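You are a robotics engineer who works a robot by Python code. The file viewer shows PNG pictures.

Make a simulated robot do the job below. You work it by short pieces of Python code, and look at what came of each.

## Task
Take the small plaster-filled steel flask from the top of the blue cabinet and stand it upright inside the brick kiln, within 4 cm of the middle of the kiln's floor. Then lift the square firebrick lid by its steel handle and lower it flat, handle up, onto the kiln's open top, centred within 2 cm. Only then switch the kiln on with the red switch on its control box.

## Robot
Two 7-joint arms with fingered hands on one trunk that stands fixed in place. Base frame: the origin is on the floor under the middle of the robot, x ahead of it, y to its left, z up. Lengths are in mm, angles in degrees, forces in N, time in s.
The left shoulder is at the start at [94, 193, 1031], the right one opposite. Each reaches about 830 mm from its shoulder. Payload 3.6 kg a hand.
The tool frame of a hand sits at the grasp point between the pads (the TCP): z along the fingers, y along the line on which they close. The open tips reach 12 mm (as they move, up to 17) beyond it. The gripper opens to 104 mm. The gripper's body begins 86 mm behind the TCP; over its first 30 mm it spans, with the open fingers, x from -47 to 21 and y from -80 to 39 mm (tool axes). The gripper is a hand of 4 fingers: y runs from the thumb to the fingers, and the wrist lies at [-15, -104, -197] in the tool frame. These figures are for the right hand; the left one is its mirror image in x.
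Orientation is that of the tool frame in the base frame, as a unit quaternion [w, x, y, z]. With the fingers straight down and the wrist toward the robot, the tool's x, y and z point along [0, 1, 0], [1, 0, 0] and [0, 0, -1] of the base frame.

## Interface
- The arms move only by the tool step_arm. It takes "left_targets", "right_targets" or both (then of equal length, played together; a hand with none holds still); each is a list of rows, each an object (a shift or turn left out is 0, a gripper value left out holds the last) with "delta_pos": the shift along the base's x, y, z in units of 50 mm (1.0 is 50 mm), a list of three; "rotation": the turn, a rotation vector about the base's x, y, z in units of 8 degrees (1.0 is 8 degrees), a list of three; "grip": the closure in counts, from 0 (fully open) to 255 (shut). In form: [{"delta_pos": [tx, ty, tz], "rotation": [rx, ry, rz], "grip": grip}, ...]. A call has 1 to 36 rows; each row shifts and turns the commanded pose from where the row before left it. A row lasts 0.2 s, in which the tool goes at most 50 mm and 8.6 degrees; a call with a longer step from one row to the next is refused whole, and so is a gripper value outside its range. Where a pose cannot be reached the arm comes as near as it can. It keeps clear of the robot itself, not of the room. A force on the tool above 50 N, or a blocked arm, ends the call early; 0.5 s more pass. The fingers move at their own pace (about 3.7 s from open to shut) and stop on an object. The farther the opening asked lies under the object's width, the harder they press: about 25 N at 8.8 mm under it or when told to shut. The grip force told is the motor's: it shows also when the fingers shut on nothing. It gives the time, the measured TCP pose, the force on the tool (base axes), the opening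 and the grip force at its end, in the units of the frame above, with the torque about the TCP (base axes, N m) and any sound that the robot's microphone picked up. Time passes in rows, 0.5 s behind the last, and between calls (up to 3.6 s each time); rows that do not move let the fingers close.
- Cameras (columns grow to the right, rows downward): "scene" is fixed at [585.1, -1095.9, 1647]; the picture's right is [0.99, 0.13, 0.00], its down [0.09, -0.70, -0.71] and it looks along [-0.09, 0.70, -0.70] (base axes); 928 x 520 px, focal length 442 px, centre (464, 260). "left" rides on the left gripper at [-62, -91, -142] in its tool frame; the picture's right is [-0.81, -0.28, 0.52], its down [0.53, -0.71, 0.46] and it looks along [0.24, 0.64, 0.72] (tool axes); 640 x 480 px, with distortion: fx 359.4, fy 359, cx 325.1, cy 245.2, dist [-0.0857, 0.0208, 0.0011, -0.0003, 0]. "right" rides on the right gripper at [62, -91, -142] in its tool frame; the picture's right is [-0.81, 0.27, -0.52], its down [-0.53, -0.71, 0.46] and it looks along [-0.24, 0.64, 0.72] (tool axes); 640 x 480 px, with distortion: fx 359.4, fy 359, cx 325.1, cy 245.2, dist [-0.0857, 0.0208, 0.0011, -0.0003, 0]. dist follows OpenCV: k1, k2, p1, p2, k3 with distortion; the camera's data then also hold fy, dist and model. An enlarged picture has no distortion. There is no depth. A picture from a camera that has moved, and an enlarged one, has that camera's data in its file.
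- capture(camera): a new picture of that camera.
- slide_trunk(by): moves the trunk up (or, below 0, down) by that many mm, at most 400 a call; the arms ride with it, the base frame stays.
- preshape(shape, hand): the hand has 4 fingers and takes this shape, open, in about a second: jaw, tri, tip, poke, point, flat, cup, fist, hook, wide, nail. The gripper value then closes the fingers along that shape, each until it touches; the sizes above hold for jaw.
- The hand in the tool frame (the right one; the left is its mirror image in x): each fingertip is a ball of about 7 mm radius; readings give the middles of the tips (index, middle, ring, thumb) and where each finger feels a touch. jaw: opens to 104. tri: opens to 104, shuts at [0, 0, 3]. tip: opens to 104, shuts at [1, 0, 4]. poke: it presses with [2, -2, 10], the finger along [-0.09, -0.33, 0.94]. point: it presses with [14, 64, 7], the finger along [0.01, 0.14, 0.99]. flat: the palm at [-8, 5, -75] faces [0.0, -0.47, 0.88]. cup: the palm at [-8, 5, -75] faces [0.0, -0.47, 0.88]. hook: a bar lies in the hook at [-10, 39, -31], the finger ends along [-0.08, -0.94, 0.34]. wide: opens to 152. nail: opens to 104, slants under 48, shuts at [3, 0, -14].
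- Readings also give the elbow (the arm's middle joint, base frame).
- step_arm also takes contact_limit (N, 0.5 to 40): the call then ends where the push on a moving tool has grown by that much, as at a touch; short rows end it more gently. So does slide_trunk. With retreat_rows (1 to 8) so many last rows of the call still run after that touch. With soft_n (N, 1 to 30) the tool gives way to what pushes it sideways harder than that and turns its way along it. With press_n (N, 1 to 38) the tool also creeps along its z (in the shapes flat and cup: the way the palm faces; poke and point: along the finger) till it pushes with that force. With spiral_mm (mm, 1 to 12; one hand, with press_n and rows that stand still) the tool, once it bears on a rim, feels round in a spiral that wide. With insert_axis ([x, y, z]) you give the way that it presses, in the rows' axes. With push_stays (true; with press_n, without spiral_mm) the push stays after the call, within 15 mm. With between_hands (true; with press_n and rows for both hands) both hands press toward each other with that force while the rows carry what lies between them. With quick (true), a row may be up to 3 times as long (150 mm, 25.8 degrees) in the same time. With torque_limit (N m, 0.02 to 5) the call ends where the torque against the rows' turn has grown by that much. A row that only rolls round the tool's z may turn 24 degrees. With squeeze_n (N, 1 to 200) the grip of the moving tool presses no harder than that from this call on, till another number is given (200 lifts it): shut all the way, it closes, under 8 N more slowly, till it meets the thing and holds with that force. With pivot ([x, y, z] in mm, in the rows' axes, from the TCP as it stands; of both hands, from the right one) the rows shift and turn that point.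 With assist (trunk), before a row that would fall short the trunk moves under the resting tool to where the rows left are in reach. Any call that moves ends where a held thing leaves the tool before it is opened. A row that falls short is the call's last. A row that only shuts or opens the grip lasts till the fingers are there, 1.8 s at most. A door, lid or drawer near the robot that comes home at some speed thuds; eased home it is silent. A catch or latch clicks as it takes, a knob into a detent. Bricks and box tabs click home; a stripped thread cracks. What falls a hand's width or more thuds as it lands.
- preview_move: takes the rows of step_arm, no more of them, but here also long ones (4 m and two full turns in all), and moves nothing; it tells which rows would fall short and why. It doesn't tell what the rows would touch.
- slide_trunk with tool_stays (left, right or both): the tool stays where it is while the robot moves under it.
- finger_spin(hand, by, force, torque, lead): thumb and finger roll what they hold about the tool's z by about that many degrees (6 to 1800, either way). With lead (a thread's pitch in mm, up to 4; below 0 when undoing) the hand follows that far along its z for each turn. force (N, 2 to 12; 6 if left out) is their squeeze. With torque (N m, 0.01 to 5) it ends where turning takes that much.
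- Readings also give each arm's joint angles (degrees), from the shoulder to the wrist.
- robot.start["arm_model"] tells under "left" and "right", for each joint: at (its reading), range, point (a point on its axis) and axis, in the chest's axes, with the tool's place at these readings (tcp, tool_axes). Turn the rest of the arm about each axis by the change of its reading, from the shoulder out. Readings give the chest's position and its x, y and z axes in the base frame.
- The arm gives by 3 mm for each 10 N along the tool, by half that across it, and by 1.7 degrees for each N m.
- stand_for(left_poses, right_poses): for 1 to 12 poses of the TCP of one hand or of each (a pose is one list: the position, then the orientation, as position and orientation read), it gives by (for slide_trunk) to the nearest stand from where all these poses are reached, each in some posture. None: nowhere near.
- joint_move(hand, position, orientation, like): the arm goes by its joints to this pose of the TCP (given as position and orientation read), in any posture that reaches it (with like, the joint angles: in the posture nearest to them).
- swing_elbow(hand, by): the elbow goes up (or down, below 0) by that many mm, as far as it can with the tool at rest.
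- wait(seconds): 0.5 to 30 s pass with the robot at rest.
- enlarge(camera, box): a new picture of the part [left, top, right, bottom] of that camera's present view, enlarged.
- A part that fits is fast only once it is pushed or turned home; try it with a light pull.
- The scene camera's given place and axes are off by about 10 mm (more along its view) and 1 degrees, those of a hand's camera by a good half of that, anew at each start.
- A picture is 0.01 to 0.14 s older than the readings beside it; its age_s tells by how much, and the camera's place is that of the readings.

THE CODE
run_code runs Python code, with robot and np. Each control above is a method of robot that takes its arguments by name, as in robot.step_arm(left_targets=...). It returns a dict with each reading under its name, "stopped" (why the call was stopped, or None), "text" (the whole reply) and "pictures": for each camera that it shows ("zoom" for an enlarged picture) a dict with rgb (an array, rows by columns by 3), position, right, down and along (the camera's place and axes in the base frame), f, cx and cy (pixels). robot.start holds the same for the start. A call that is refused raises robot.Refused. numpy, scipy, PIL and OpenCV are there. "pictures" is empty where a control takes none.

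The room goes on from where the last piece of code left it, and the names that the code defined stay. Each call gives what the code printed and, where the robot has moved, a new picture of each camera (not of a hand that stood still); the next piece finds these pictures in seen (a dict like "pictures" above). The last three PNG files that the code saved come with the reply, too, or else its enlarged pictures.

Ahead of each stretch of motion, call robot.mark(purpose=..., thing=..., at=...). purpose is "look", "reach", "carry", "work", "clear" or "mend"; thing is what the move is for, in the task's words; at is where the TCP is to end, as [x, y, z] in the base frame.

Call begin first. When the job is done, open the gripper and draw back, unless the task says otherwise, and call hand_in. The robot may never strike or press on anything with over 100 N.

Request:
begin()

```text
The code runs in /workdir/runs/start0.
time: 0.0
left_position: [492.2, -47.9, 1262.8]
left_orientation: [0.002, 0.707, 0.707, -0.002]
left_ft_force: [-0.5, 0.3, 0.6]
left_ft_torque: [0.0, -0.01, -0.03]
left_finger_gap: 103.8
left_finger_force: 0.0
left_shape: jaw
left_fingertips: [[-5.3, 58.6, 2.0], [10.5, 58.1, 3.5], [28.1, 60.0, 0.2], [0.2, -58.3, 2.4]]
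left_joint angles: [169.6, -1.8, -62.3, 51.4, 77.3, -115.2, 52.1]
left_elbow: [311.7, 156.1, 1253.2]
right_position: [280.3, -313.0, 1196.2]
right_orientation: [0.0, 0.707, 0.707, 0.0]
right_ft_force: [0.4, 0.3, 0.5]
right_ft_torque: [0.02, 0.0, 0.02]
right_finger_gap: 103.9
right_finger_force: 0.0
right_shape: jaw
right_fingertips: [[6.4, 58.1, 2.8], [-10.8, 60.0, 4.4], [-27.4, 59.8, -0.4], [0.0, -59.1, 2.9]]
right_joint angles: [69.9, 119.5, 30.2, 109.4, -52.8, 101.6, -147.7]
right_elbow: [23.9, -457.1, 1181.3]
trunk travel left (down, up): [-259.0, 277.0]
chest position: [78.2, 0.2, 1043.4]
chest axes: [[0.806, -0.0002, -0.5919], [0.0002, 1.0, 0.0], [0.5919, -0.0001, 0.806]]
at 0 s; pictures: scene, right, left
```

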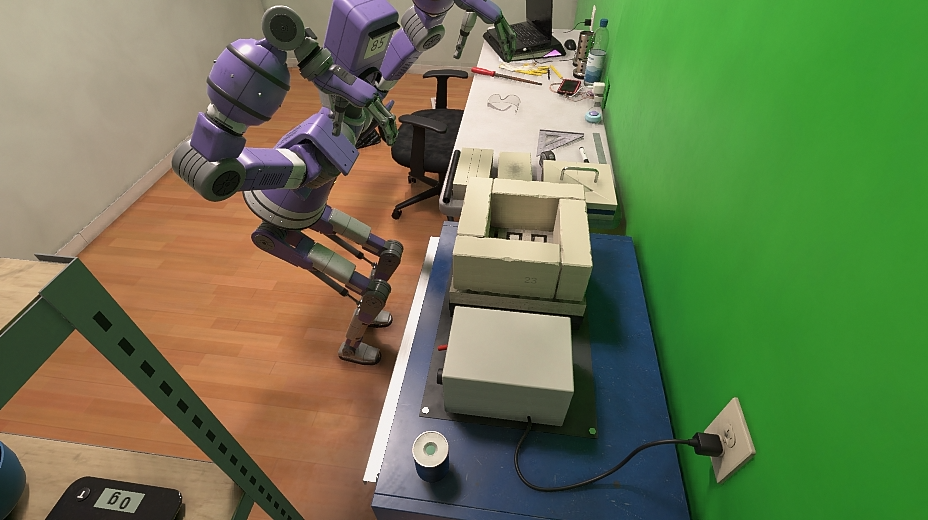

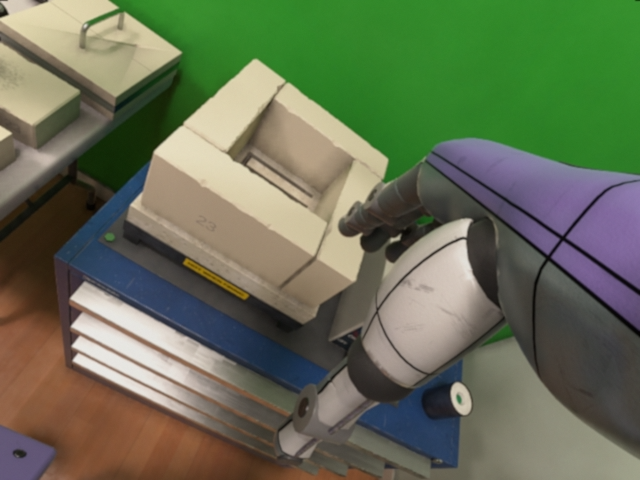

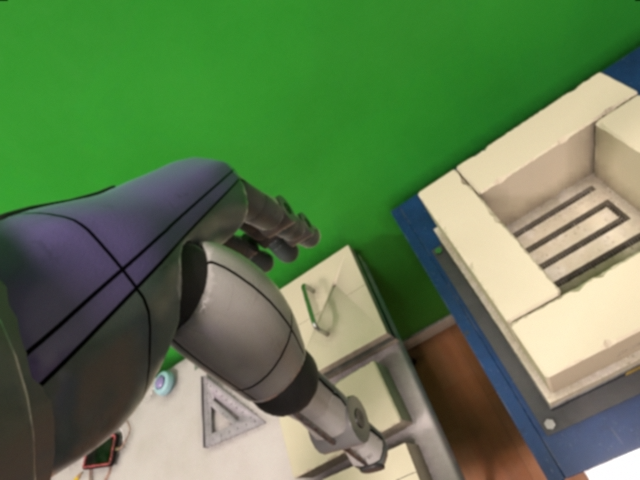

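```python
import json
from PIL import Image
s=robot.start
print(s.keys())
for k,p in s['pictures'].items():
    print(k,{a:(b if a!='rgb' else b.shape) for a,b in p.items()})
print(s['arm_model'])
z1=robot.enlarge(camera='scene',box=[400,130,660,330])
z2=robot.enlarge(camera='scene',box=[390,300,560,500])
z3=robot.enlarge(camera='scene',box=[510,130,640,230])
for z in (z1,z2,z3): print({a:(b if a!='rgb' else b.shape) for a,b in z['pictures']['zoom'].items()})
```

```text
dict_keys(['stopped', 'text', 'time', 'left_position', 'left_orientation', 'left_ft_force', 'left_ft_torque', 'left_finger_gap', 'left_finger_force', 'left_shape', 'left_fingertips', 'left_joint angles', 'left_elbow', 'right_position', 'right_orientation', 'right_ft_force', 'right_ft_torque', 'right_finger_gap', 'right_finger_force', 'right_shape', 'right_fingertips', 'right_joint angles', 'right_elbow', 'trunk travel left (down, up)', 'chest position', 'chest axes', 'pictures', 'arm_model'])
scene {'position': array([  585.1, -1095.9,  1647. ]), 'right': array([0.9921, 0.1255, 0.    ]), 'down': array([ 0.0883, -0.6982, -0.7104]), 'along': array([-0.0891,  0.7048, -0.7038]), 'f': 442.0, 'cx': 464.0, 'cy': 260.0, 'age_s': 0.091, 'rgb': (520, 928, 3)}
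right {'position': array([ 189.9, -250.4, 1337.7]), 'right': array([ 0.2739, -0.8104,  0.5179]), 'down': array([-0.7129, -0.5326, -0.4563]), 'along': array([ 0.6457, -0.2442, -0.7236]), 'f': 359.4, 'cx': 325.1, 'cy': 245.2, 'fy': 359.0, 'dist': array([-0.0857,  0.0208,  0.0011, -0.0003,  0.    ]), 'model': 'radial', 'age_s': 0.017, 'rgb': (480, 640, 3)}
left {'position': array([ 402.7, -110.5, 1404.3]), 'right': array([-0.2752, -0.8121, -0.5145]), 'down': array([-0.7133,  0.5313, -0.4571]), 'along': array([ 0.6446,  0.2412, -0.7254]), 'f': 359.4, 'cx': 325.1, 'cy': 245.2, 'fy': 359.0, 'dist': array([-0.0857,  0.0208,  0.0011, -0.0003,  0.    ]), 'model': 'radial', 'age_s': 0.036, 'rgb': (480, 640, 3)}
{'left': {'at': [169.6, -1.84, -62.32, 51.41, 77.32, -115.17, 52.12], 'range': [[-66.0, 170.0], [-23.0, 147.0], [-147.0, 147.0], [2.0, 144.0], [-164.0, 164.0], [-115.0, 115.0], [-172.0, 172.0]], 'point': [[20.0, 124.6, 0.0], [20.0, 192.6, 0.0], [36.9, 189.6, 92.0], [62.8, 156.8, 308.3], [52.5, 106.5, 390.3], [3.8, -32.9, 518.9], [56.5, -33.0, 503.1]], 'axis': [[0.0, -1.0, 0.0], [-0.9836, 0.0, 0.1806], [-0.1805, 0.0321, -0.9831], [0.8683, -0.4642, -0.1746], [0.2485, 0.7119, -0.6569], [-0.2281, -0.616, -0.754], [-0.9577, 0.0025, 0.2878]], 'slides': [False, False, False, False, False, False, False], 'tcp': [204.7, -48.5, 421.7], 'tool_axes': [[0.0016, 1.0, -0.0031], [0.8062, 0.0005, 0.5917], [0.5917, -0.0035, -0.8062]]}, 'right': {'at': [69.95, 119.47, 30.19, 109.39, -52.84, 101.62, -147.73], 'range': [[-66.0, 170.0], [-23.0, 147.0], [-147.0, 147.0], [2.0, 144.0], [-164.0, 164.0], [-115.0, 115.0], [-172.0, 172.0]], 'point': [[20.0, -124.6, 0.0], [20.0, -192.6, 0.0], [-23.3, -274.1, 15.8], [-127.5, -457.0, 80.7], [-137.2, -430.4, 173.1], [-128.4, -328.2, 339.9], [-75.7, -328.1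, 324.1]], 'axis': [[0.0, -1.0, 0.0], [-0.3428, 0.0, -0.9394], [-0.4622, -0.8706, 0.1687], [-0.8793, 0.4253, -0.2143], [0.0451, 0.5223, 0.8516], [-0.1533, 0.8459, -0.5108], [0.9579, 0.0002, -0.2872]], 'slides': [False, False, False, False, False, False, False], 'tcp': [72.6, -313.1, 242.8], 'tool_axes': [[0.0001, 1.0, 0.0008], [0.8059, -0.0005, 0.5921], [0.5921, 0.0006, -0.8059]]}}
{'position': array([  585.1, -1095.9,  1647. ]), 'right': array([0.9921, 0.1255, 0.    ]), 'down': array([ 0.0883, -0.6982, -0.7104]), 'along': array([-0.0891,  0.7048, -0.7038]), 'f': 1149.2, 'cx': 292.4, 'cy': 338.0, 'age_s': 0.091, 'rgb': (520, 928, 3)}
{'position': array([  585.1, -1095.9,  1647. ]), 'right': array([0.9921, 0.1255, 0.    ]), 'down': array([ 0.0883, -0.6982, -0.7104]), 'along': array([-0.0891,  0.7048, -0.7038]), 'f': 1149.2, 'cx': 435.4, 'cy': -104.0, 'age_s': 0.091, 'rgb': (520, 928, 3)}
{'position': array([  585.1, -1095.9,  1647. ]), 'right': array([0.9921, 0.1255, 0.    ]), 'down': array([ 0.0883, -0.6982, -0.7104]), 'along': array([-0.0891,  0.7048, -0.7038]), 'f': 2298.3, 'cx': -113.2, 'cy': 676.0, 'age_s': 0.091, 'rgb': (520, 928, 3)}
at 0 s; pictures: 002_zoom.png, 003_zoom.png, 004_zoom.png
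```

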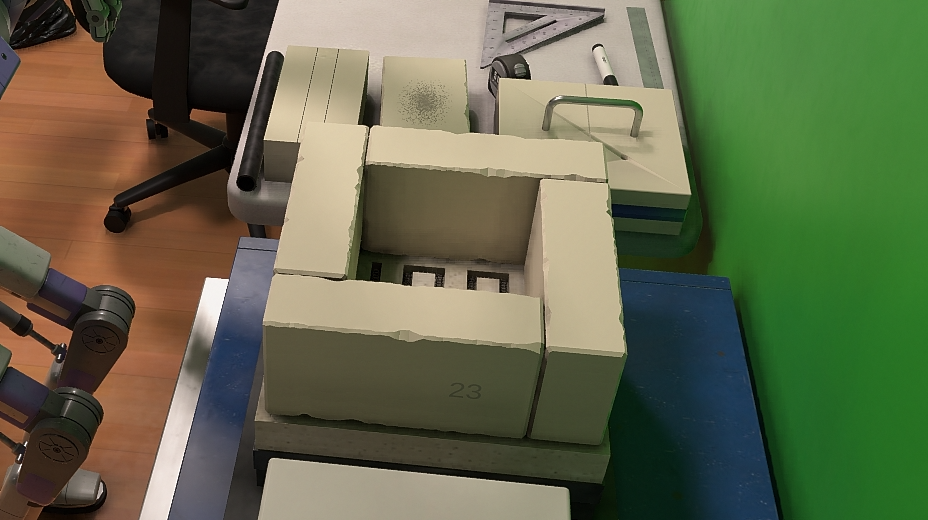

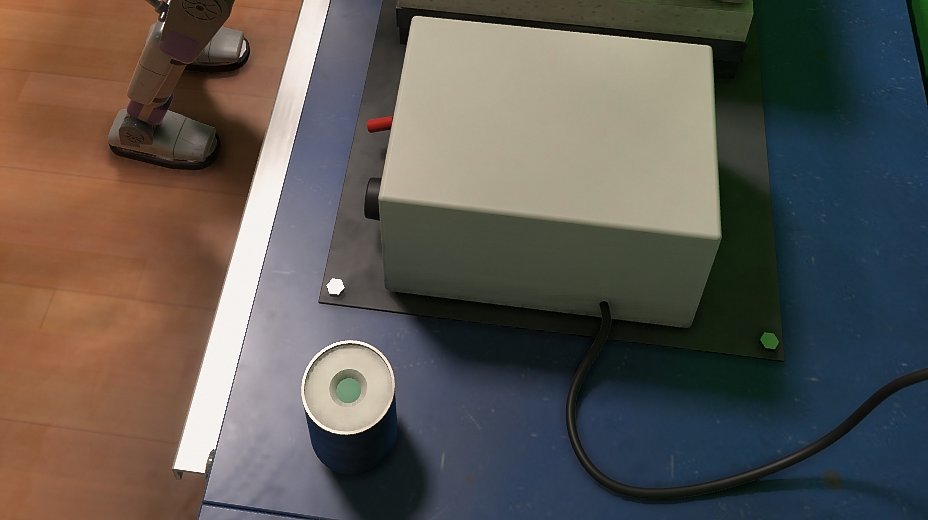

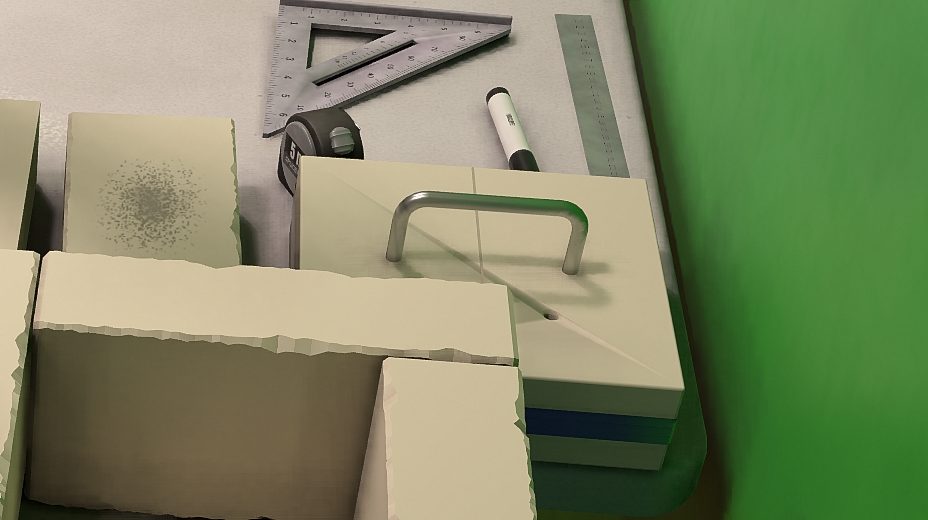

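```python
import cv2
from scipy.spatial.transform import Rotation as Rot
P0=s['pictures']
Z={}
Z['s_kiln']=z1['pictures']['zoom'];Z['s_flask']=z2['pictures']['zoom'];Z['s_lid']=z3['pictures']['zoom']
def ray(p,uv):
    u,v=uv
    if 'dist' in p and p.get('dist') is not None:
        K=np.array([[p['f'],0,p['cx']],[0,p.get('fy',p['f']),p['cy']],[0,0,1]])
        x,y=cv2.undistortPoints(np.array([[[u,v]]],float),K,np.array(p['dist'],float))[0,0]
    else:
        x,y=(u-p['cx'])/p['f'],(v-p['cy'])/p['f']
    d=x*np.array(p['right'])+y*np.array(p['down'])+np.array(p['along'])
    return np.array(p['position'],float),d/np.linalg.norm(d)
def tri(*obs):
    A=np.zeros((3,3));b=np.zeros(3);R=[]
    for p,uv in obs:
        o,d=ray(p,uv);M=np.eye(3)-np.outer(d,d);A+=M;b+=M@o;R.append((o,M))
    X=np.linalg.solve(A,b)
    return X.round(1),[round(float(np.linalg.norm(M@(X-o))),1) for o,M in R]
def onz(p,uv,z):
    o,d=ray(p,uv);return (o+d*(z-o[2])/d[2]).round(1)
def proj(p,X):
    d=np.array(X,float)-p['position'];c=np.array([d@p['right'],d@p['down'],d@p['along']])
    if 'dist' in p and p.get('dist') is not None:
        K=np.array([[p['f'],0,p['cx']],[0,p.get('fy',p['f']),p['cy']],[0,0,1]])
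        return cv2.projectPoints(c.reshape(1,1,3),np.zeros(3),np.zeros(3),K,np.array(p['dist'],float))[0][0,0].round(1)
    return np.array([p['f']*c[0]/c[2]+p['cx'],p['f']*c[1]/c[2]+p['cy']]).round(1)
def zoom(name,cam,box):
    Z[name]=robot.enlarge(camera=cam,box=box)['pictures']['zoom'];return Z[name]
zoom('r_kiln','right',[100,40,420,340])
zoom('l_kiln','left',[380,50,640,420])
zoom('l_lid','left',[260,230,420,390])
```

```text
at 0 s; pictures: 005_zoom.png, 006_zoom.png, 007_zoom.png
```

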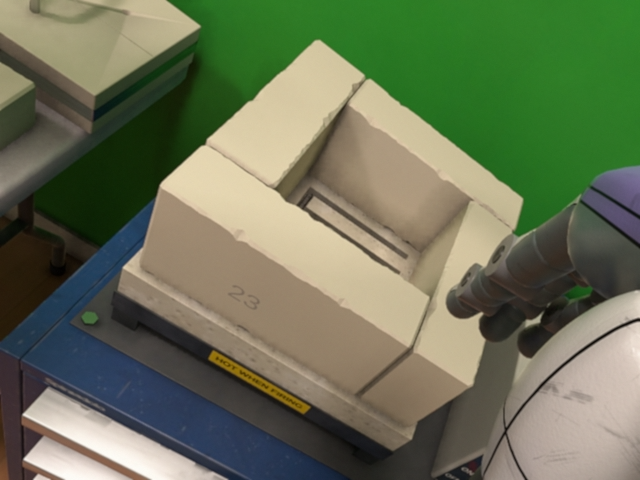

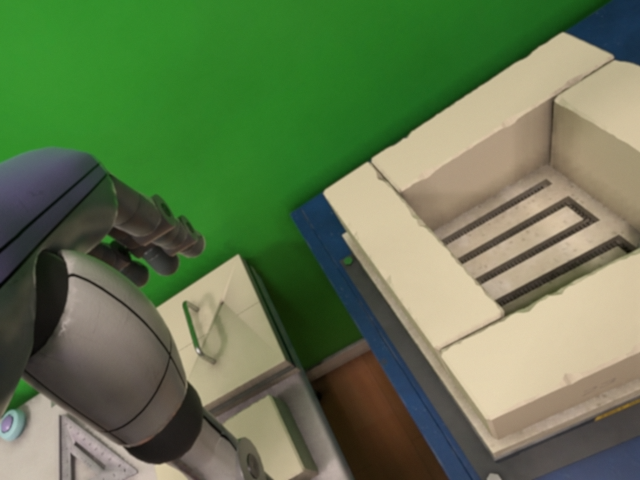

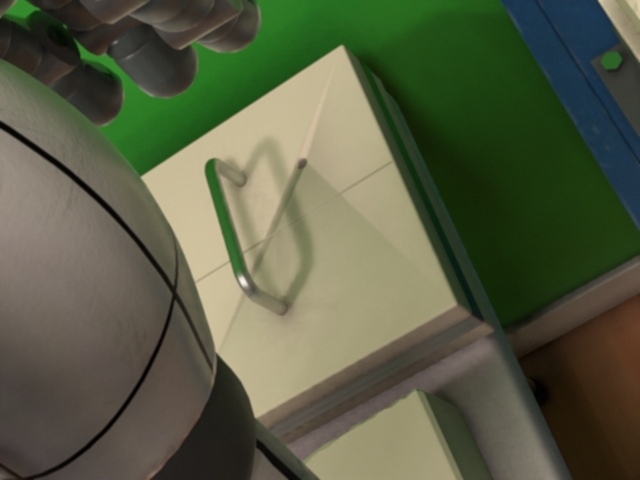

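```python
zoom('r_flask','right',[390,350,500,450])
zoom('r_lid','right',[0,0,200,130])
zoom('s_sw','scene',[410,320,490,400])
```

```text
at 0 s; pictures: 008_zoom.png, 009_zoom.png, 010_zoom.png
```

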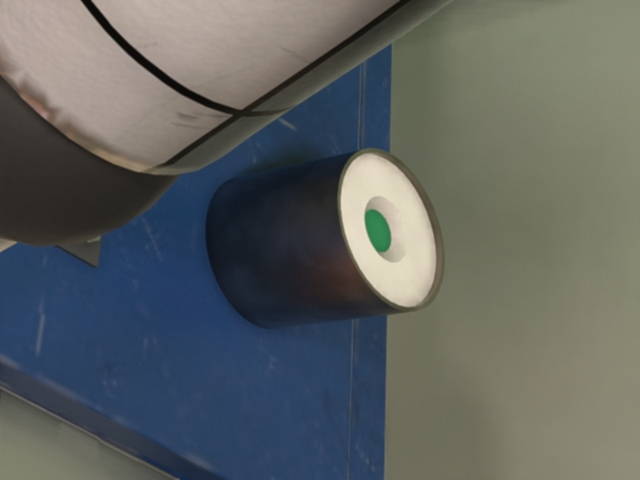

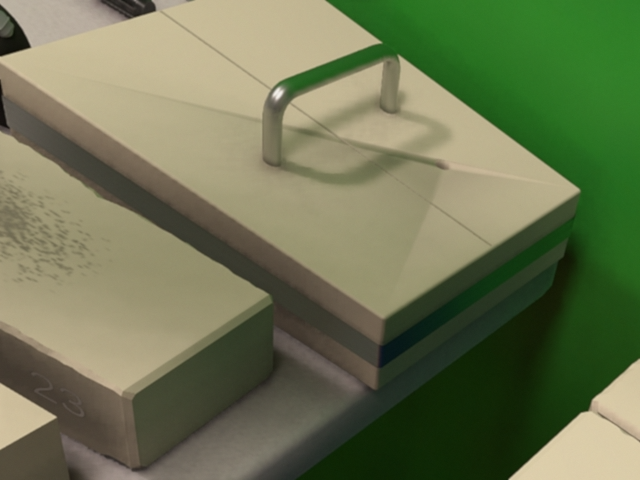

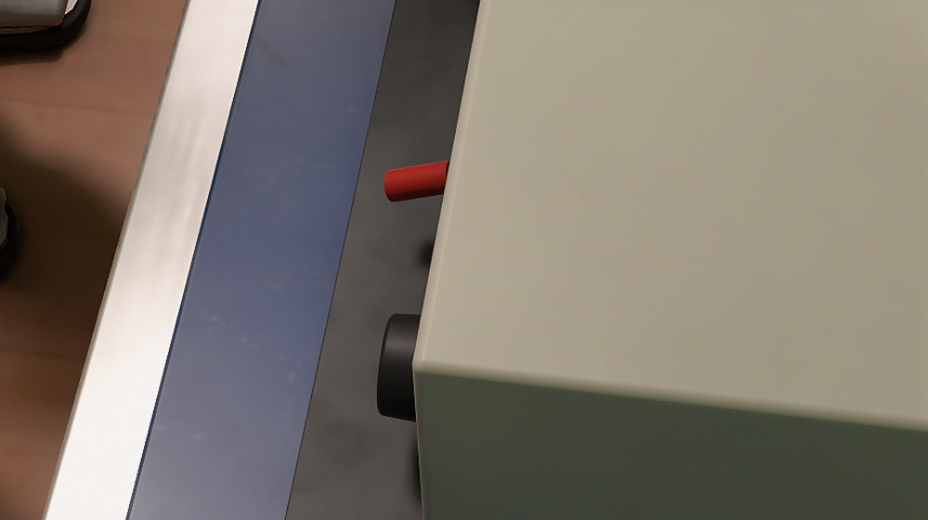

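```python
obs={
'k_xmin_ymin':[('s_kiln',(264,322)),('r_kiln',(472,385))],
'k_xmax_ymin':[('s_kiln',(626,355)),('r_kiln',(523,199)),('l_kiln',(564,32))],
'k_xmax_ymax':[('s_kiln',(602,143)),('r_kiln',(318,40)),('l_kiln',(324,192))],
'k_xmin_ymax':[('s_kiln',(305,123)),('r_kiln',(161,185)),('l_kiln',(489,420))],
'i_xmin_ymax':[('s_kiln',(366,163)),('r_kiln',(277,189)),('l_kiln',(505,315))],
'i_xmax_ymax':[('s_kiln',(540,179)),('r_kiln',(347,104)),('l_kiln',(402,193))],
'i_xmax_ymin':[('s_kiln',(541,297)),('r_kiln',(471,201)),('l_kiln',(555,100))],
'i_xmin_ymin':[('s_kiln',(346,279)),('r_kiln',(430,296))],
'l_xmin_ymax':[('s_lid',(301,156)),('r_lid',(0,60))],
'l_xmax_ymin':[('s_lid',(684,389)),('r_lid',(580,190)),('l_lid',(342,45))],
'l_xmin_ymin':[('r_lid',(385,320)),('l_lid',(459,304))],
'h_foot0':[('s_lid',(393,259)),('r_lid',(272,163)),('l_lid',(283,309))],
'h_foot1':[('s_lid',(570,272)),('r_lid',(389,110)),('l_lid',(242,181))],
'hole':[('s_lid',(550,316)),('r_lid',(443,165)),('l_lid',(303,162))],
'flask_top':[('s_flask',(348,387)),('r_flask',(391,230))],
'bolt':[('r_kiln',(90,318)),('l_kiln',(495,479))],
}
for k,v in obs.items(): print(k,*tri(*[(Z[n],uv) for n,uv in v]))
print()
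for k,v in obs.items():
    vv=[(Z[n],uv) for n,uv in v if n[0]!='s']
    if len(vv)>1: print(k,*tri(*vv))
```

```text
k_xmin_ymin [ 476.1 -424.4  991.4] [0.8, 0.8]
k_xmax_ymin [ 765.6 -425.6  990.5] [3.4, 2.9, 5.2]
k_xmax_ymax [ 764.2 -133.6  990. ] [4.6, 3.4, 7.3]
k_xmin_ymax [ 472.3 -134.7  992.2] [4.1, 2.8, 5.3]
i_xmin_ymax [ 537.8 -196.5  992. ] [4.5, 1.5, 5.8]
i_xmax_ymax [ 702.2 -198.9  989.5] [5.0, 3.3, 7.2]
i_xmax_ymin [ 699.4 -364.1  988.9] [4.4, 1.9, 5.6]
i_xmin_ymin [ 538.8 -359.4  989.2] [0.6, 0.6]
l_xmin_ymax [694.2 286.4 799.9] [0.7, 0.7]
l_xmax_ymin [913.2  47.2 802.2] [6.6, 6.3, 10.9]
l_xmin_ymin [660.7  32.4 835.2] [2.2, 2.2]
h_foot0 [743.9 159.6 804. ] [7.4, 6.5, 11.1]
h_foot1 [855.1 160.2 802.8] [7.2, 6.7, 11.7]
hole [838.6 108.9 804.6] [6.9, 6.8, 11.3]
flask_top [ 485.  -783.3  853.5] [0.2, 0.2]
bolt [ 443.  -116.   811.6] [2.8, 2.8]

k_xmax_ymin [ 750.7 -418.6 1000.9] [0.8, 0.8]
k_xmax_ymax [ 742.5 -135.5 1005.6] [0.7, 0.7]
k_xmin_ymax [ 465.5 -135.9 1003.2] [0.2, 0.2]
i_xmin_ymax [ 530.1 -196.5 1000.4] [1.8, 1.8]
i_xmax_ymax [ 684.1 -198.2 1004.1] [0.1, 0.1]
i_xmax_ymin [ 686.7 -359.5  998.4] [0.2, 0.2]
l_xmax_ymin [868.5  31.6 840.2] [1.4, 1.4]
l_xmin_ymin [660.7  32.4 835.2] [2.2, 2.2]
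h_foot0 [712.5 137.9 839.3] [2.7, 2.7]
h_foot1 [811.6 135.4 843.4] [1.9, 1.9]
hole [798.3  88.8 843.3] [2.1, 2.1]
bolt [ 443.  -116.   811.6] [2.8, 2.8]
at 0 s; pictures: none, as the robot has not moved
```

```python
def Rq(q): return Rot.from_quat([q[1],q[2],q[3],q[0]])
def qR(R):
    q=R.as_quat();return [float(q[3]),float(q[0]),float(q[1]),float(q[2])]
def tips(st,h): return np.array(st[h+'_position'])+Rq(st[h+'_orientation']).apply(np.array(st[h+'_fingertips']))
def overlay(p,pts,name,rad=None,scale=1):
    im=np.ascontiguousarray(p['rgb']).copy()
    if scale!=1: im=cv2.resize(im,None,fx=scale,fy=scale,interpolation=cv2.INTER_CUBIC)
    for X in pts:
        uv=(proj(p,X)+0.5)*scale-0.5
        if abs(uv).max()>1e4: continue
        c=tuple(int(round(a)) for a in uv)
        cv2.drawMarker(im,c,(255,0,0),cv2.MARKER_CROSS,8,1)
        if rad: cv2.circle(im,c,int(scale*rad*p['f']/((np.array(X)-p['position'])@p['along'])),(255,255,0),1)
    if name: Image.fromarray(im).save(name)
    return im
zoom('s_rh','scene',[320,80,410,160]);zoom('s_lh','scene',[440,0,530,75])
zoom('r_f','right',[320,190,420,270]);zoom('l_f','left',[230,200,330,280])
zoom('r_t','right',[250,400,350,480]);zoom('l_t','left',[320,400,420,480])
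a=overlay(Z['s_rh'],tips(s,'right'),'a.png',7);b=overlay(Z['s_lh'],tips(s,'left'),'b.png',7)
ims=[overlay(Z[n],tips(s,h),None,7) for n,h in (('r_f','right'),('l_f','left'),('r_t','right'),('l_t','left'))]
Image.fromarray(np.vstack([np.hstack(ims[:2]),np.hstack(ims[2:])])).save('c.png')
R0=Rot.from_matrix(np.array([[0,1,0],[1,0,0],[0,0,-1]]).T)
def Ryaw(a): return Rot.from_euler('z',a,degrees=True)*R0
for yaw in (0,-30,-45,-60,-75,-90):
    print(yaw,robot.stand_for(right_poses=[[485,-783,830]+qR(Ryaw(yaw))])['text'],'|',robot.stand_for(right_poses=[[620,-280,930]+qR(Ryaw(yaw)),[620,-280,1080]+qR(Ryaw(yaw))])['text'])
```

```text
0 by: None | by: 100.0
-30 by: None | by: 100.0
-45 by: None | by: 100.0
-60 by: None | by: 100.0
-75 by: None | by: 100.0
-90 by: None | by: 100.0
at 0 s; pictures: scene, a.png, b.png, c.png
```

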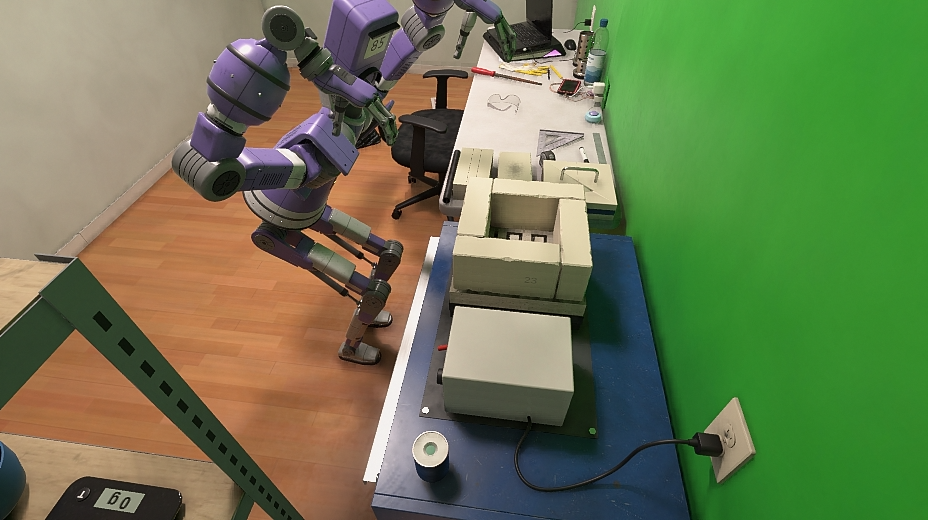

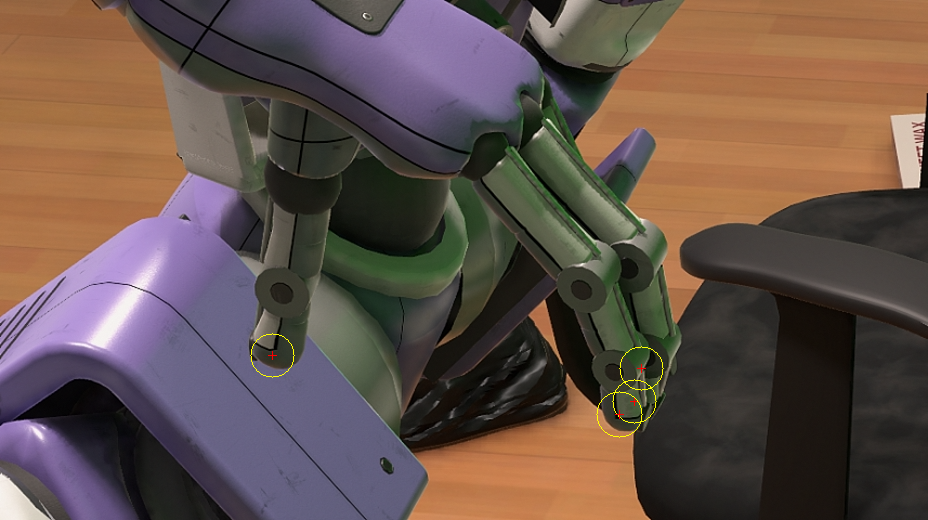

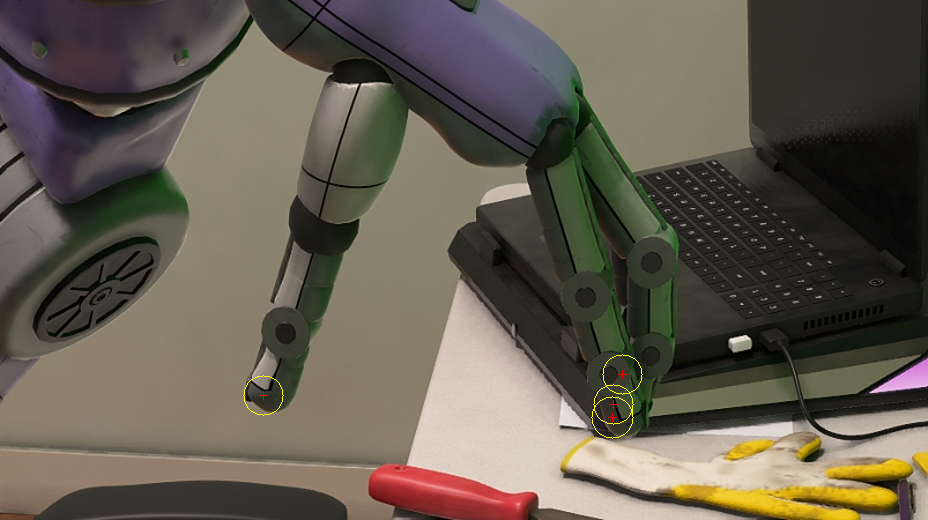

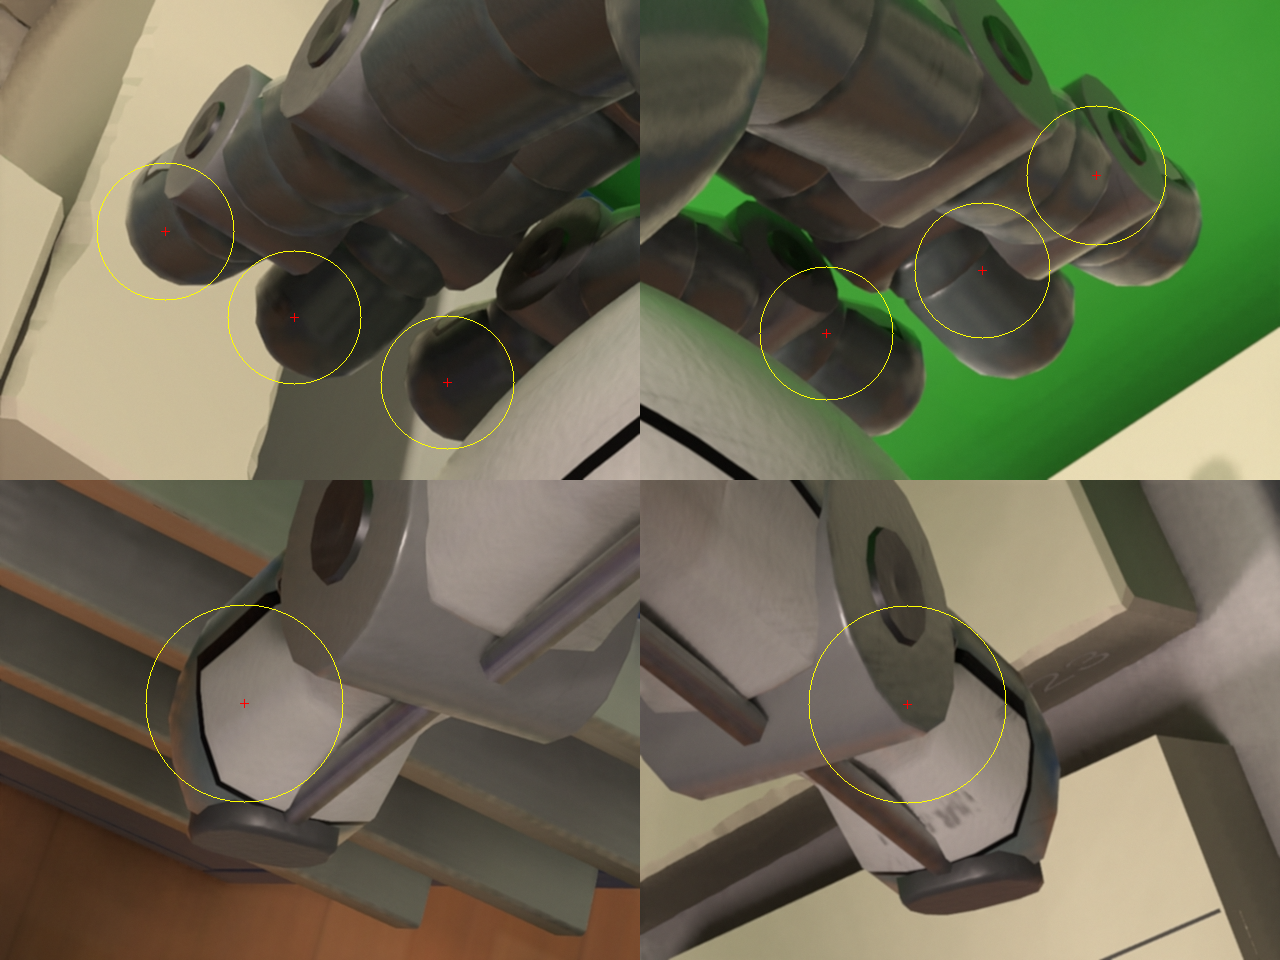

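```python
from scipy.optimize import least_squares
CAM={'s':0,'r':1,'l':2}
def corr(p,e):
    B=np.array([p['right'],p['down'],p['along']]).T
    B2=B@Rot.from_rotvec(np.radians(e[:3])).as_matrix()
    q=dict(p);q['right'],q['down'],q['along']=B2.T;q['position']=np.array(p['position'])+B@e[3:]
    return q
tr,tl=tips(s,'right'),tips(s,'left')
known=[('s_rh',(277,345),tr[3]),('s_rh',(622,410),tr[2]),('s_lh',(270,390),tl[3]),('s_lh',(620,416),tl[0]),
('r_f',(185,228),tr[0]),('r_f',(314,319),tr[1]),('r_f',(465,382),tr[2]),('r_t',(262,240),tr[3]),
('l_f',(502,228),tl[0]),('l_f',(376,319),tl[1]),('l_f',(227,377),tl[2]),('l_t',(328,282),tl[3])]
def BA(obs,known,extra=None,verbose=True):
    names=list(obs);X0=np.array([tri(*[(Z[n],uv) for n,uv in obs[k]])[0] for k in names])
    def f(v):
        E=v[:18].reshape(3,6);X=dict(zip(names,v[18:].reshape(-1,3)));r=[]
        r+=list(E[0]/[.6,.6,.6,6,6,10])+list(E[1]/[.5,.5,.5,4,4,5])+list(E[2]/[.5,.5,.5,4,4,5])
        C={}
        def g(n):
            if n not in C: C[n]=corr(Z[n],E[CAM[n[0]]])
            return C[n]
        for k in names:
            for n,uv in obs[k]:
                r+=list((projf(g(n),X[k])-uv)/Z[n]['f']/0.002)
        for n,uv,Xk in known:
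            p=g(n);dep=(Xk-p['position'])@p['along']
            r+=list((projf(p,Xk)-uv)/p['f']*dep/1.5)
        if extra: r+=extra(X)
        return np.array(r)
    o=least_squares(f,np.r_[np.zeros(18),X0.ravel()],loss='soft_l1')
    E=o.x[:18].reshape(3,6);X=dict(zip(names,o.x[18:].reshape(-1,3)))
    if verbose:
        print(E.round(2),'cost',o.cost)
        for k in names: print(k,X[k].round(1),[float(np.linalg.norm(projf(corr(Z[n],E[CAM[n[0]]]),X[k])-uv).round(1)) for n,uv in obs[k]])
    return E,X
def projf(p,X):
    d=np.array(X,float)-p['position'];x,y=d@p['right']/(d@p['along']),d@p['down']/(d@p['along'])
    if p.get('dist') is not None:
        k1,k2,p1,p2,k3=p['dist'];r2=x*x+y*y;g=1+k1*r2+k2*r2*r2
        x,y=x*g+2*p1*x*y+p2*(r2+2*x*x),y*g+p1*(r2+2*y*y)+2*p2*x*y
    return np.array([p['f']*x+p['cx'],p.get('fy',p['f'])*y+p['cy']])
def extra(X):
    r=[]
    zs=np.array([X[k][2] for k in X if k[:2] in('k_','i_')]);r+=list((zs-zs.mean())/1.5)
    zs=np.array([X[k][2] for k in X if k[:2]=='l_' or k in('hole','h_foot0','h_foot1')]);r+=list((zs-zs.mean())/1.5)
    return r
E,X=BA(obs,known,extra)
def C(n): return corr(Z[n],E[CAM[n[0]]])
```

```text
[[-0.06 -0.2  -0.22  2.76  0.12  0.52]
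 [ 0.05  0.37 -0.25 -3.14  0.35  2.04]
 [ 0.06 -0.94  0.36 -0.72 -4.77 -1.47]] cost 10.598465608868807
k_xmin_ymin [ 476.5 -425.   990.2] [0.9, 0.2]
k_xmax_ymin [ 768.7 -423.9  990. ] [0.5, 0.4, 0.2]
k_xmax_ymax [ 766.8 -131.4  989.7] [0.4, 0.2, 0.1]
k_xmin_ymax [ 474.5 -132.9  989.8] [1.4, 0.5, 0.1]
i_xmin_ymax [ 540.3 -194.2  988.9] [0.9, 3.7, 1.0]
i_xmax_ymax [ 704.  -197.1  989.5] [1.3, 0.5, 0.4]
i_xmax_ymin [ 701.8 -362.3  988.6] [1.1, 0.6, 0.2]
i_xmin_ymin [ 538.7 -359.3  989.4] [2.3, 0.5]
l_xmin_ymax [688.9 277.6 802.6] [0.9, 0.1]
l_xmax_ymin [916.3  50.8 802.5] [0.6, 0.1, 0.1]
l_xmin_ymin [687.8  48.5 802.6] [0.2, 0.2]
h_foot0 [746.9 164.2 802.4] [1.5, 0.5, 0.1]
h_foot1 [858.2 164.4 802.5] [0.8, 0.4, 0.6]
hole [842.8 113.7 802.9] [1.0, 0.6, 0.7]
flask_top [ 486.8 -784.8  855. ] [0.0, 0.0]
bolt [ 453.9 -110.7  786.4] [0.9, 0.7]
at 0 s; pictures: none, as the robot has not moved
```

```python
def Rg(yaw,ty=0,tx=0): return Ryaw(yaw)*Rot.from_euler('y',ty,degrees=True)*Rot.from_euler('x',tx,degrees=True)
import time
t=time.time()
for yaw in (30,0,-30,-60,-90,-120,-150):
    row=[]
    for ty,tx in ((-40,0),(-30,0),(-20,0),(-10,0),(10,0),(20,0),(30,0),(40,0),(0,-10),(0,-20),(0,-30)):
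        row.append(robot.stand_for(right_poses=[[485,-783,835]+qR(Rg(yaw,ty,tx))])['by'])
    print(yaw,row)
print(time.time()-t)
print(Rg(0,20).as_matrix().round(2),Rg(0,0,-20).as_matrix().round(2))
m=s['arm_model']['right'];pt=np.array(m['point'])
print(np.linalg.norm(np.diff(pt,axis=0),axis=1),np.linalg.norm(pt[3]-pt[1]),np.linalg.norm(pt[5]-pt[3]))
print((pt-m['tcp'])@np.array(m['tool_axes']).T, np.array(m['axis'])@np.array(m['tool_axes']).T)
```

```text
30 [None, None, None, None, None, None, None, None, None, None, None]
0 [-100.0, None, None, None, None, None, None, None, None, None, None]
-30 [-100.0, -100.0, None, None, None, None, None, None, None, -100.0, -100.0]
-60 [None, None, None, None, None, None, None, None, -100.0, -100.0, -100.0]
-90 [None, None, None, None, None, -100.0, -100.0, -100.0, None, -100.0, -100.0]
-120 [None, None, None, None, None, None, -100.0, -100.0, None, None, None]
-150 [None, None, None, None, None, None, None, -100.0, None, None, None]
8.62594199180603
[[ 0.    1.    0.  ]
 [ 0.94  0.    0.34]
 [ 0.34  0.   -0.94]] [[ 0.    0.94  0.34]
 [ 1.    0.    0.  ]
 [ 0.    0.34 -0.94]]
[ 68.          93.63108458 220.27723441  96.64062293 195.81756816
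  55.01763354] 313.33065601693045 289.43892274536955
[[ 188.3005  -186.24647  164.64116]
 [ 120.3005  -186.21247  164.60036]
 [  38.80881 -211.71201  126.18031]
 [-144.04969 -257.16805   12.07084]
 [-117.37674 -210.28854  -68.12173]
 [ -15.04242 -104.48544 -197.27405]
 [ -14.94979  -71.36974 -153.3371 ]] [[-1.0000000e+00  5.0000000e-04 -6.0000000e-04]
 [-7.8580000e-04 -8.3248126e-01  5.5409058e-01]
 [-8.7051126e-01 -2.7216441e-01 -4.1014631e-01]
 [ 4.2504063e-01 -8.3572755e-01 -3.4767398e-01]
 [ 5.2298579e-01  5.4031730e-01 -6.5928735e-01]
 [ 8.4547603e-01 -4.2641210e-01  3.2139233e-01]
 [ 6.6030000e-05  6.0192039e-01  7.9862719e-01]]
at 0 s; pictures: scene
```

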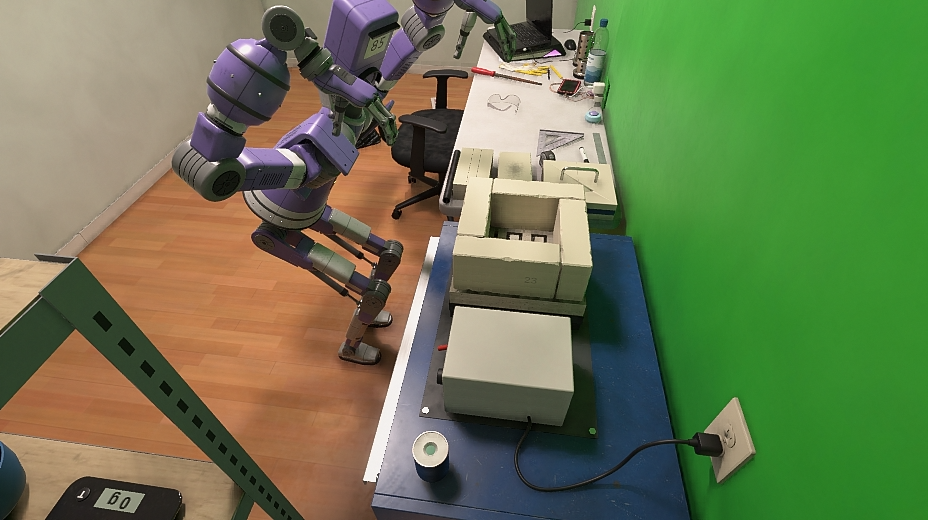

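```python
def onplane(p,uv,ax,val):
    o,d=ray(p,uv);return (o+d*(val-o[ax])/d[ax]).round(1)
print('floor corner',onplane(C('l_kiln'),(550,164),0,702),onplane(C('l_kiln'),(550,164),1,-361))
print('floor edge',onplane(C('s_kiln'),(523,265),1,-196),onplane(C('r_kiln'),(308,175),0,703))
print('flask rim',[onz(C('s_flask'),uv,855) for uv in((301,387),(396,387),(348,340),(348,434))])
print('flask bottom', onplane(C('s_flask'),(350,474),1,-785-32))
print('lid bottom',tri((C('r_lid'),(377,391)),(C('l_lid'),(494,331))),onplane(C('s_lid'),(661,470),1,50.8))
print('handle top',onplane(C('s_lid'),(490,193),1,164.3),onplane(C('s_lid'),(490,212),1,164.3),onplane(C('r_lid'),(335,71),1,164.3))
print('handle leg',onplane(C('r_lid'),(263,140),1,164.3),onplane(C('r_lid'),(282,140),1,164.3),onplane(C('s_lid'),(388,240),1,164.3),onplane(C('s_lid'),(405,240),1,164.3))
print('box corner',tri((C('s_flask'),(412,16)),(C('r_kiln'),(431,475))))
for z in (880,890,900): print([onz(C('s_flask'),uv,z) for uv in((412,16),(711,45),(721,237),(380,201))])
print('plate',[onz(C('s_flask'),uv,782) for uv in((319,302),(783,361),(386,291),(690,327))])
print('cab',[onz(C('s_flask'),uv,780) for uv in((203,502),(330,0))],[onz(C('s_kiln'),uv,780) for uv in((240,238),(730,278))])
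th=np.linspace(0,2*np.pi,24)
pts=[[486.8+32*np.cos(a),-784.8+32*np.sin(a),z] for a in th for z in (855,780)]
overlay(C('s_flask'),pts,'a.png');overlay(C('r_flask'),pts,'b.png')
zoom('r_box','right',[310,300,390,380]);Image.fromarray(Z['r_box']['rgb']).save('c.png')
```

```text
floor corner [ 702.  -361.   884.3] [ 702.  -361.   884.2]
floor edge [ 704.7 -196.   880.7] [ 703.  -197.2  878.8]
flask rim [array([ 455. , -788.9,  855. ]), array([ 519.4, -780.4,  855. ]), array([ 480.8, -752.4,  855. ]), array([ 492.6, -815.2,  855. ])]
flask bottom [ 490.5 -817.   784.7]
lid bottom (array([689.4,  50.3, 738.6]), [0.8, 0.8]) [917.7  50.8 740.2]
handle top [799.1 164.3 856. ] [801.5 164.3 842.4] [800.6 164.3 848.3]
handle leg [739.2 164.3 821. ] [755.3 164.3 815.3] [742.6 164.3 816.5] [753.1 164.3 817.4]
box corner (array([ 470. , -469.9,  857.9]), [16.4, 16.4])
[array([ 486.4, -476.9,  880. ]), array([ 739.2, -475. ,  880. ]), array([ 739.7, -652.2,  880. ]), array([ 488.4, -655.7,  880. ])]
[array([ 487.7, -485. ,  890. ]), array([ 737.2, -483.1,  890. ]), array([ 737.7, -658. ,  890. ]), array([ 489.7, -661.4,  890. ])]
[array([ 489., -493.,  900.]), array([ 735.2, -491.2,  900. ]), array([ 735.7, -663.8,  900. ]), array([ 491. , -667.1,  900. ])]
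plate [array([ 442.7, -693.7,  782. ]), array([ 801.2, -693.7,  782. ]), array([ 493.5, -677.8,  782. ]), array([ 731.9, -676. ,  782. ])]
cab [array([ 391.5, -847.1,  780. ]), array([ 390.5, -386.8,  780. ])] [array([391.4, -72.7, 780. ]), array([951.7, -69.6, 780. ])]
at 0 s; pictures: a.png, b.png, c.png
```

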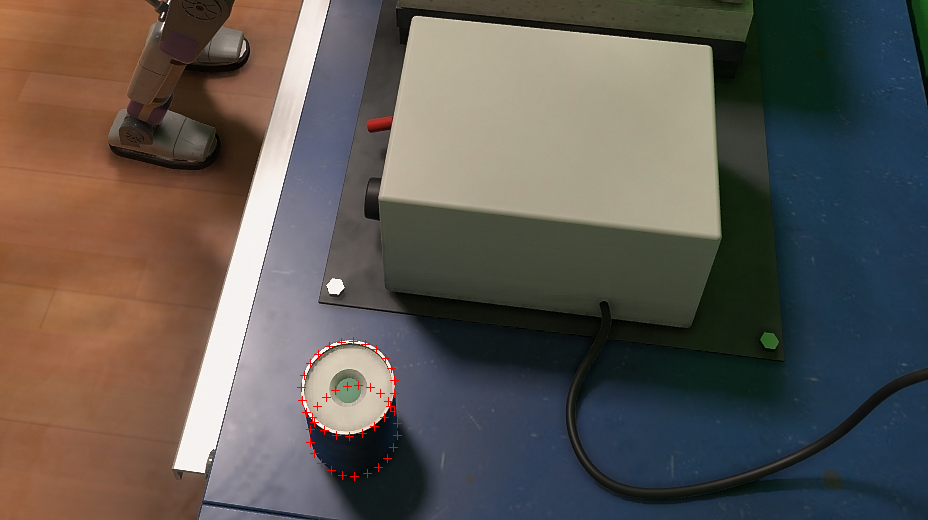

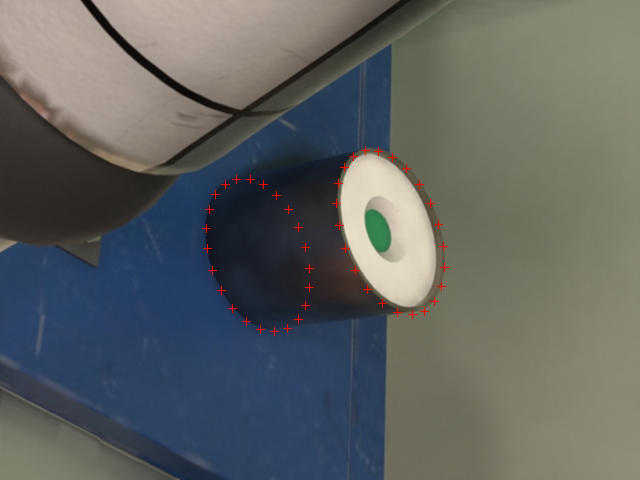

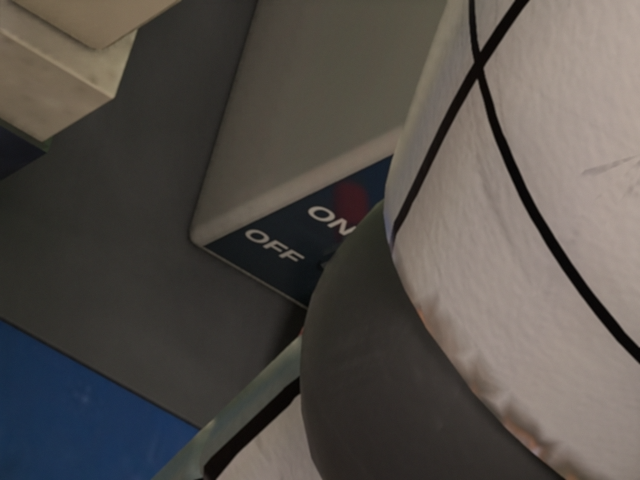

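```python
st=s
def pose(h,st_=None):
    q=st_ or st
    return np.array(q[h+'_position'],float),Rq(q[h+'_orientation'])
def row(p0,Ra,p1,Rb,grip=None):
    r={'delta_pos':[float(a) for a in (np.array(p1)-p0)/50],'rotation':[float(a) for a in np.degrees((Rb*Ra.inv()).as_rotvec())/8]}
    if grip is not None: r['grip']=int(grip)
    return r
def prev(h,wps):
    p,R=pose(h);rows=[]
    for p1,R1 in wps: rows.append(row(p,R,p1,R1));p,R=np.array(p1,float),R1
    return robot.preview_move(**{h+'_targets':rows})
print(robot.stand_for(right_poses=[list(s['right_position'])+list(s['right_orientation'])])['text'])
for yaw,ty,tx in((-55,0,-5),(-55,0,-10),(-55,0,-15),(-55,0,-20),(-30,-20,-5),(-55,0,-30)):
    R=Rg(yaw,ty,tx)
    print(yaw,ty,tx,prev('right',[([420,-680,1020],R),([480,-775,900],R),([487,-785,832],R)])['text'])
```

```text
by: 0.0
-55 0 -5 every row is in reach
right fingertips at the last pose, as now bent (base frame): [[525.0, -829.0, 834.0], [512.0, -840.0, 833.0], [498.0, -849.0, 837.0], [453.0, -737.0, 825.0]]
-55 0 -10 every row is in reach
right fingertips at the last pose, as now bent (base frame): [[525.0, -829.0, 839.0], [512.0, -840.0, 838.0], [497.0, -849.0, 842.0], [454.0, -738.0, 820.0]]
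-55 0 -15 every row is in reach
right fingertips at the last pose, as now bent (base frame): [[524.0, -828.0, 844.0], [511.0, -839.0, 843.0], [497.0, -848.0, 847.0], [455.0, -739.0, 815.0]]
-55 0 -20 every row is in reach
right fingertips at the last pose, as now bent (base frame): [[524.0, -827.0, 849.0], [510.0, -838.0, 848.0], [496.0, -847.0, 852.0], [456.0, -740.0, 810.0]]
-30 -20 -5 right hand would fall short: row 2, 3 (row 2: joint 7 at its end (1 is at the shoulder); short by 57.0 mm and 0.0 degrees; another posture of the arm reaches the last pose; with assist the robot looks for a place from which the rows are in reach)
right fingertips at the last pose, as now bent (base frame): [[540.0, -809.0, 832.0], [533.0, -823.0, 837.0], [525.0, -836.0, 846.0], [435.0, -758.0, 825.0]]
-55 0 -30 every row is in reach
right fingertips at the last pose, as now bent (base frame): [[521.0, -824.0, 858.0], [508.0, -835.0, 858.0], [493.0, -843.0, 861.0], [458.0, -744.0, 801.0]]
at 0 s; pictures: scene
```

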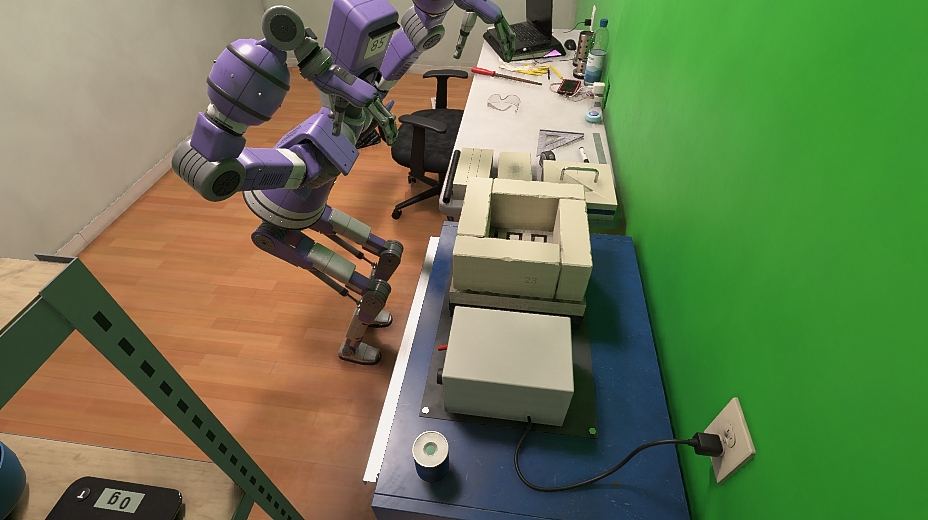

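```python
for tx in (-8,-12):
  for yk in (-45,-30,0):
    R=Rg(-55,0,tx);Rk=Rg(yk,0,tx)
    print(tx,yk,prev('right',[([420,-680,1020],R),([480,-775,900],R),([487,-785,832],R),([487,-785,880],R),([470,-730,1020],R),([520,-550,1085],R),([622,-278,1075],Rk),([622,-278,930],Rk)])['text'].split('\n')[0])
for h,yaw,sg in (('left',90,-1),('left',-90,1),('right',90,-1),('right',-90,1)):
    for tx in (0,15,-15):
        print(h,yaw,tx,[robot.stand_for(**{h+'_poses':[[802,164,845]+qR(Rg(yaw,sg*ty,tx))]})['by'] for ty in (0,10,20,30,40,50,60)])
for h,yaw,sg in (('left',90,-1),('left',0,-1),('left',-90,1),('left',-180,1),('right',90,-1),('right',0,-1)):
    for tx in (0,15,-15):
        print('kiln',h,yaw,tx,[robot.stand_for(**{h+'_poses':[[622,-278,1100]+qR(Rg(yaw,sg*ty,tx))]})['by'] for ty in (0,10,20,30,40,50,60)])
```

```text
-8 -45 every row is in reach
-8 -30 every row is in reach
-8 0 every row is in reach
-12 -45 every row is in reach
-12 -30 every row is in reach
-12 0 every row is in reach
left 90 0 [None, None, None, None, -200.0, -200.0, -200.0]
left 90 15 [None, None, None, None, -100.0, -200.0, -200.0]
left 90 -15 [None, None, None, None, None, -200.0, -200.0]
left -90 0 [None, None, None, None, -200.0, -200.0, -200.0]
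left -90 15 [None, None, None, None, -100.0, -100.0, -200.0]
left -90 -15 [None, None, None, None, None, -200.0, -200.0]
right 90 0 [None, None, None, None, None, None, -200.0]
right 90 15 [None, None, None, None, None, None, None]
right 90 -15 [None, None, None, None, None, None, None]
right -90 0 [None, None, None, None, None, None, None]
right -90 15 [None, None, None, None, None, None, None]
right -90 -15 [None, None, None, None, None, None, None]
kiln left 90 0 [None, None, None, None, None, None, None]
kiln left 90 15 [None, None, None, None, None, None, None]
kiln left 90 -15 [None, None, None, None, None, None, None]
kiln left 0 0 [None, None, None, None, 100.0, 100.0, 100.0]
kiln left 0 15 [None, None, None, None, None, None, 100.0]
kiln left 0 -15 [None, None, None, 100.0, 100.0, 100.0, 0.0]
kiln left -90 0 [None, None, None, None, None, 100.0, 100.0]
kiln left -90 15 [None, None, None, None, None, None, None]
kiln left -90 -15 [None, None, None, None, 100.0, 100.0, 100.0]
kiln left -180 0 [None, None, None, None, None, None, None]
kiln left -180 15 [None, None, None, None, None, None, None]
kiln left -180 -15 [None, None, None, None, None, None, None]
kiln right 90 0 [None, None, 100.0, 100.0, 100.0, 0.0, 0.0]
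kiln right 90 15 [None, 100.0, 100.0, 100.0, 100.0, 0.0, 0.0]
kiln right 90 -15 [None, None, 100.0, 100.0, 100.0, 100.0, 100.0]
kiln right 0 0 [100.0, 100.0, 100.0, 100.0, 0.0, 0.0, 0.0]
kiln right 0 15 [100.0, 100.0, 100.0, 100.0, 100.0, 100.0, 100.0]
kiln right 0 -15 [0.0, 0.0, 0.0, 0.0, 0.0, 0.0, 0.0]
at 0 s; pictures: scene
```

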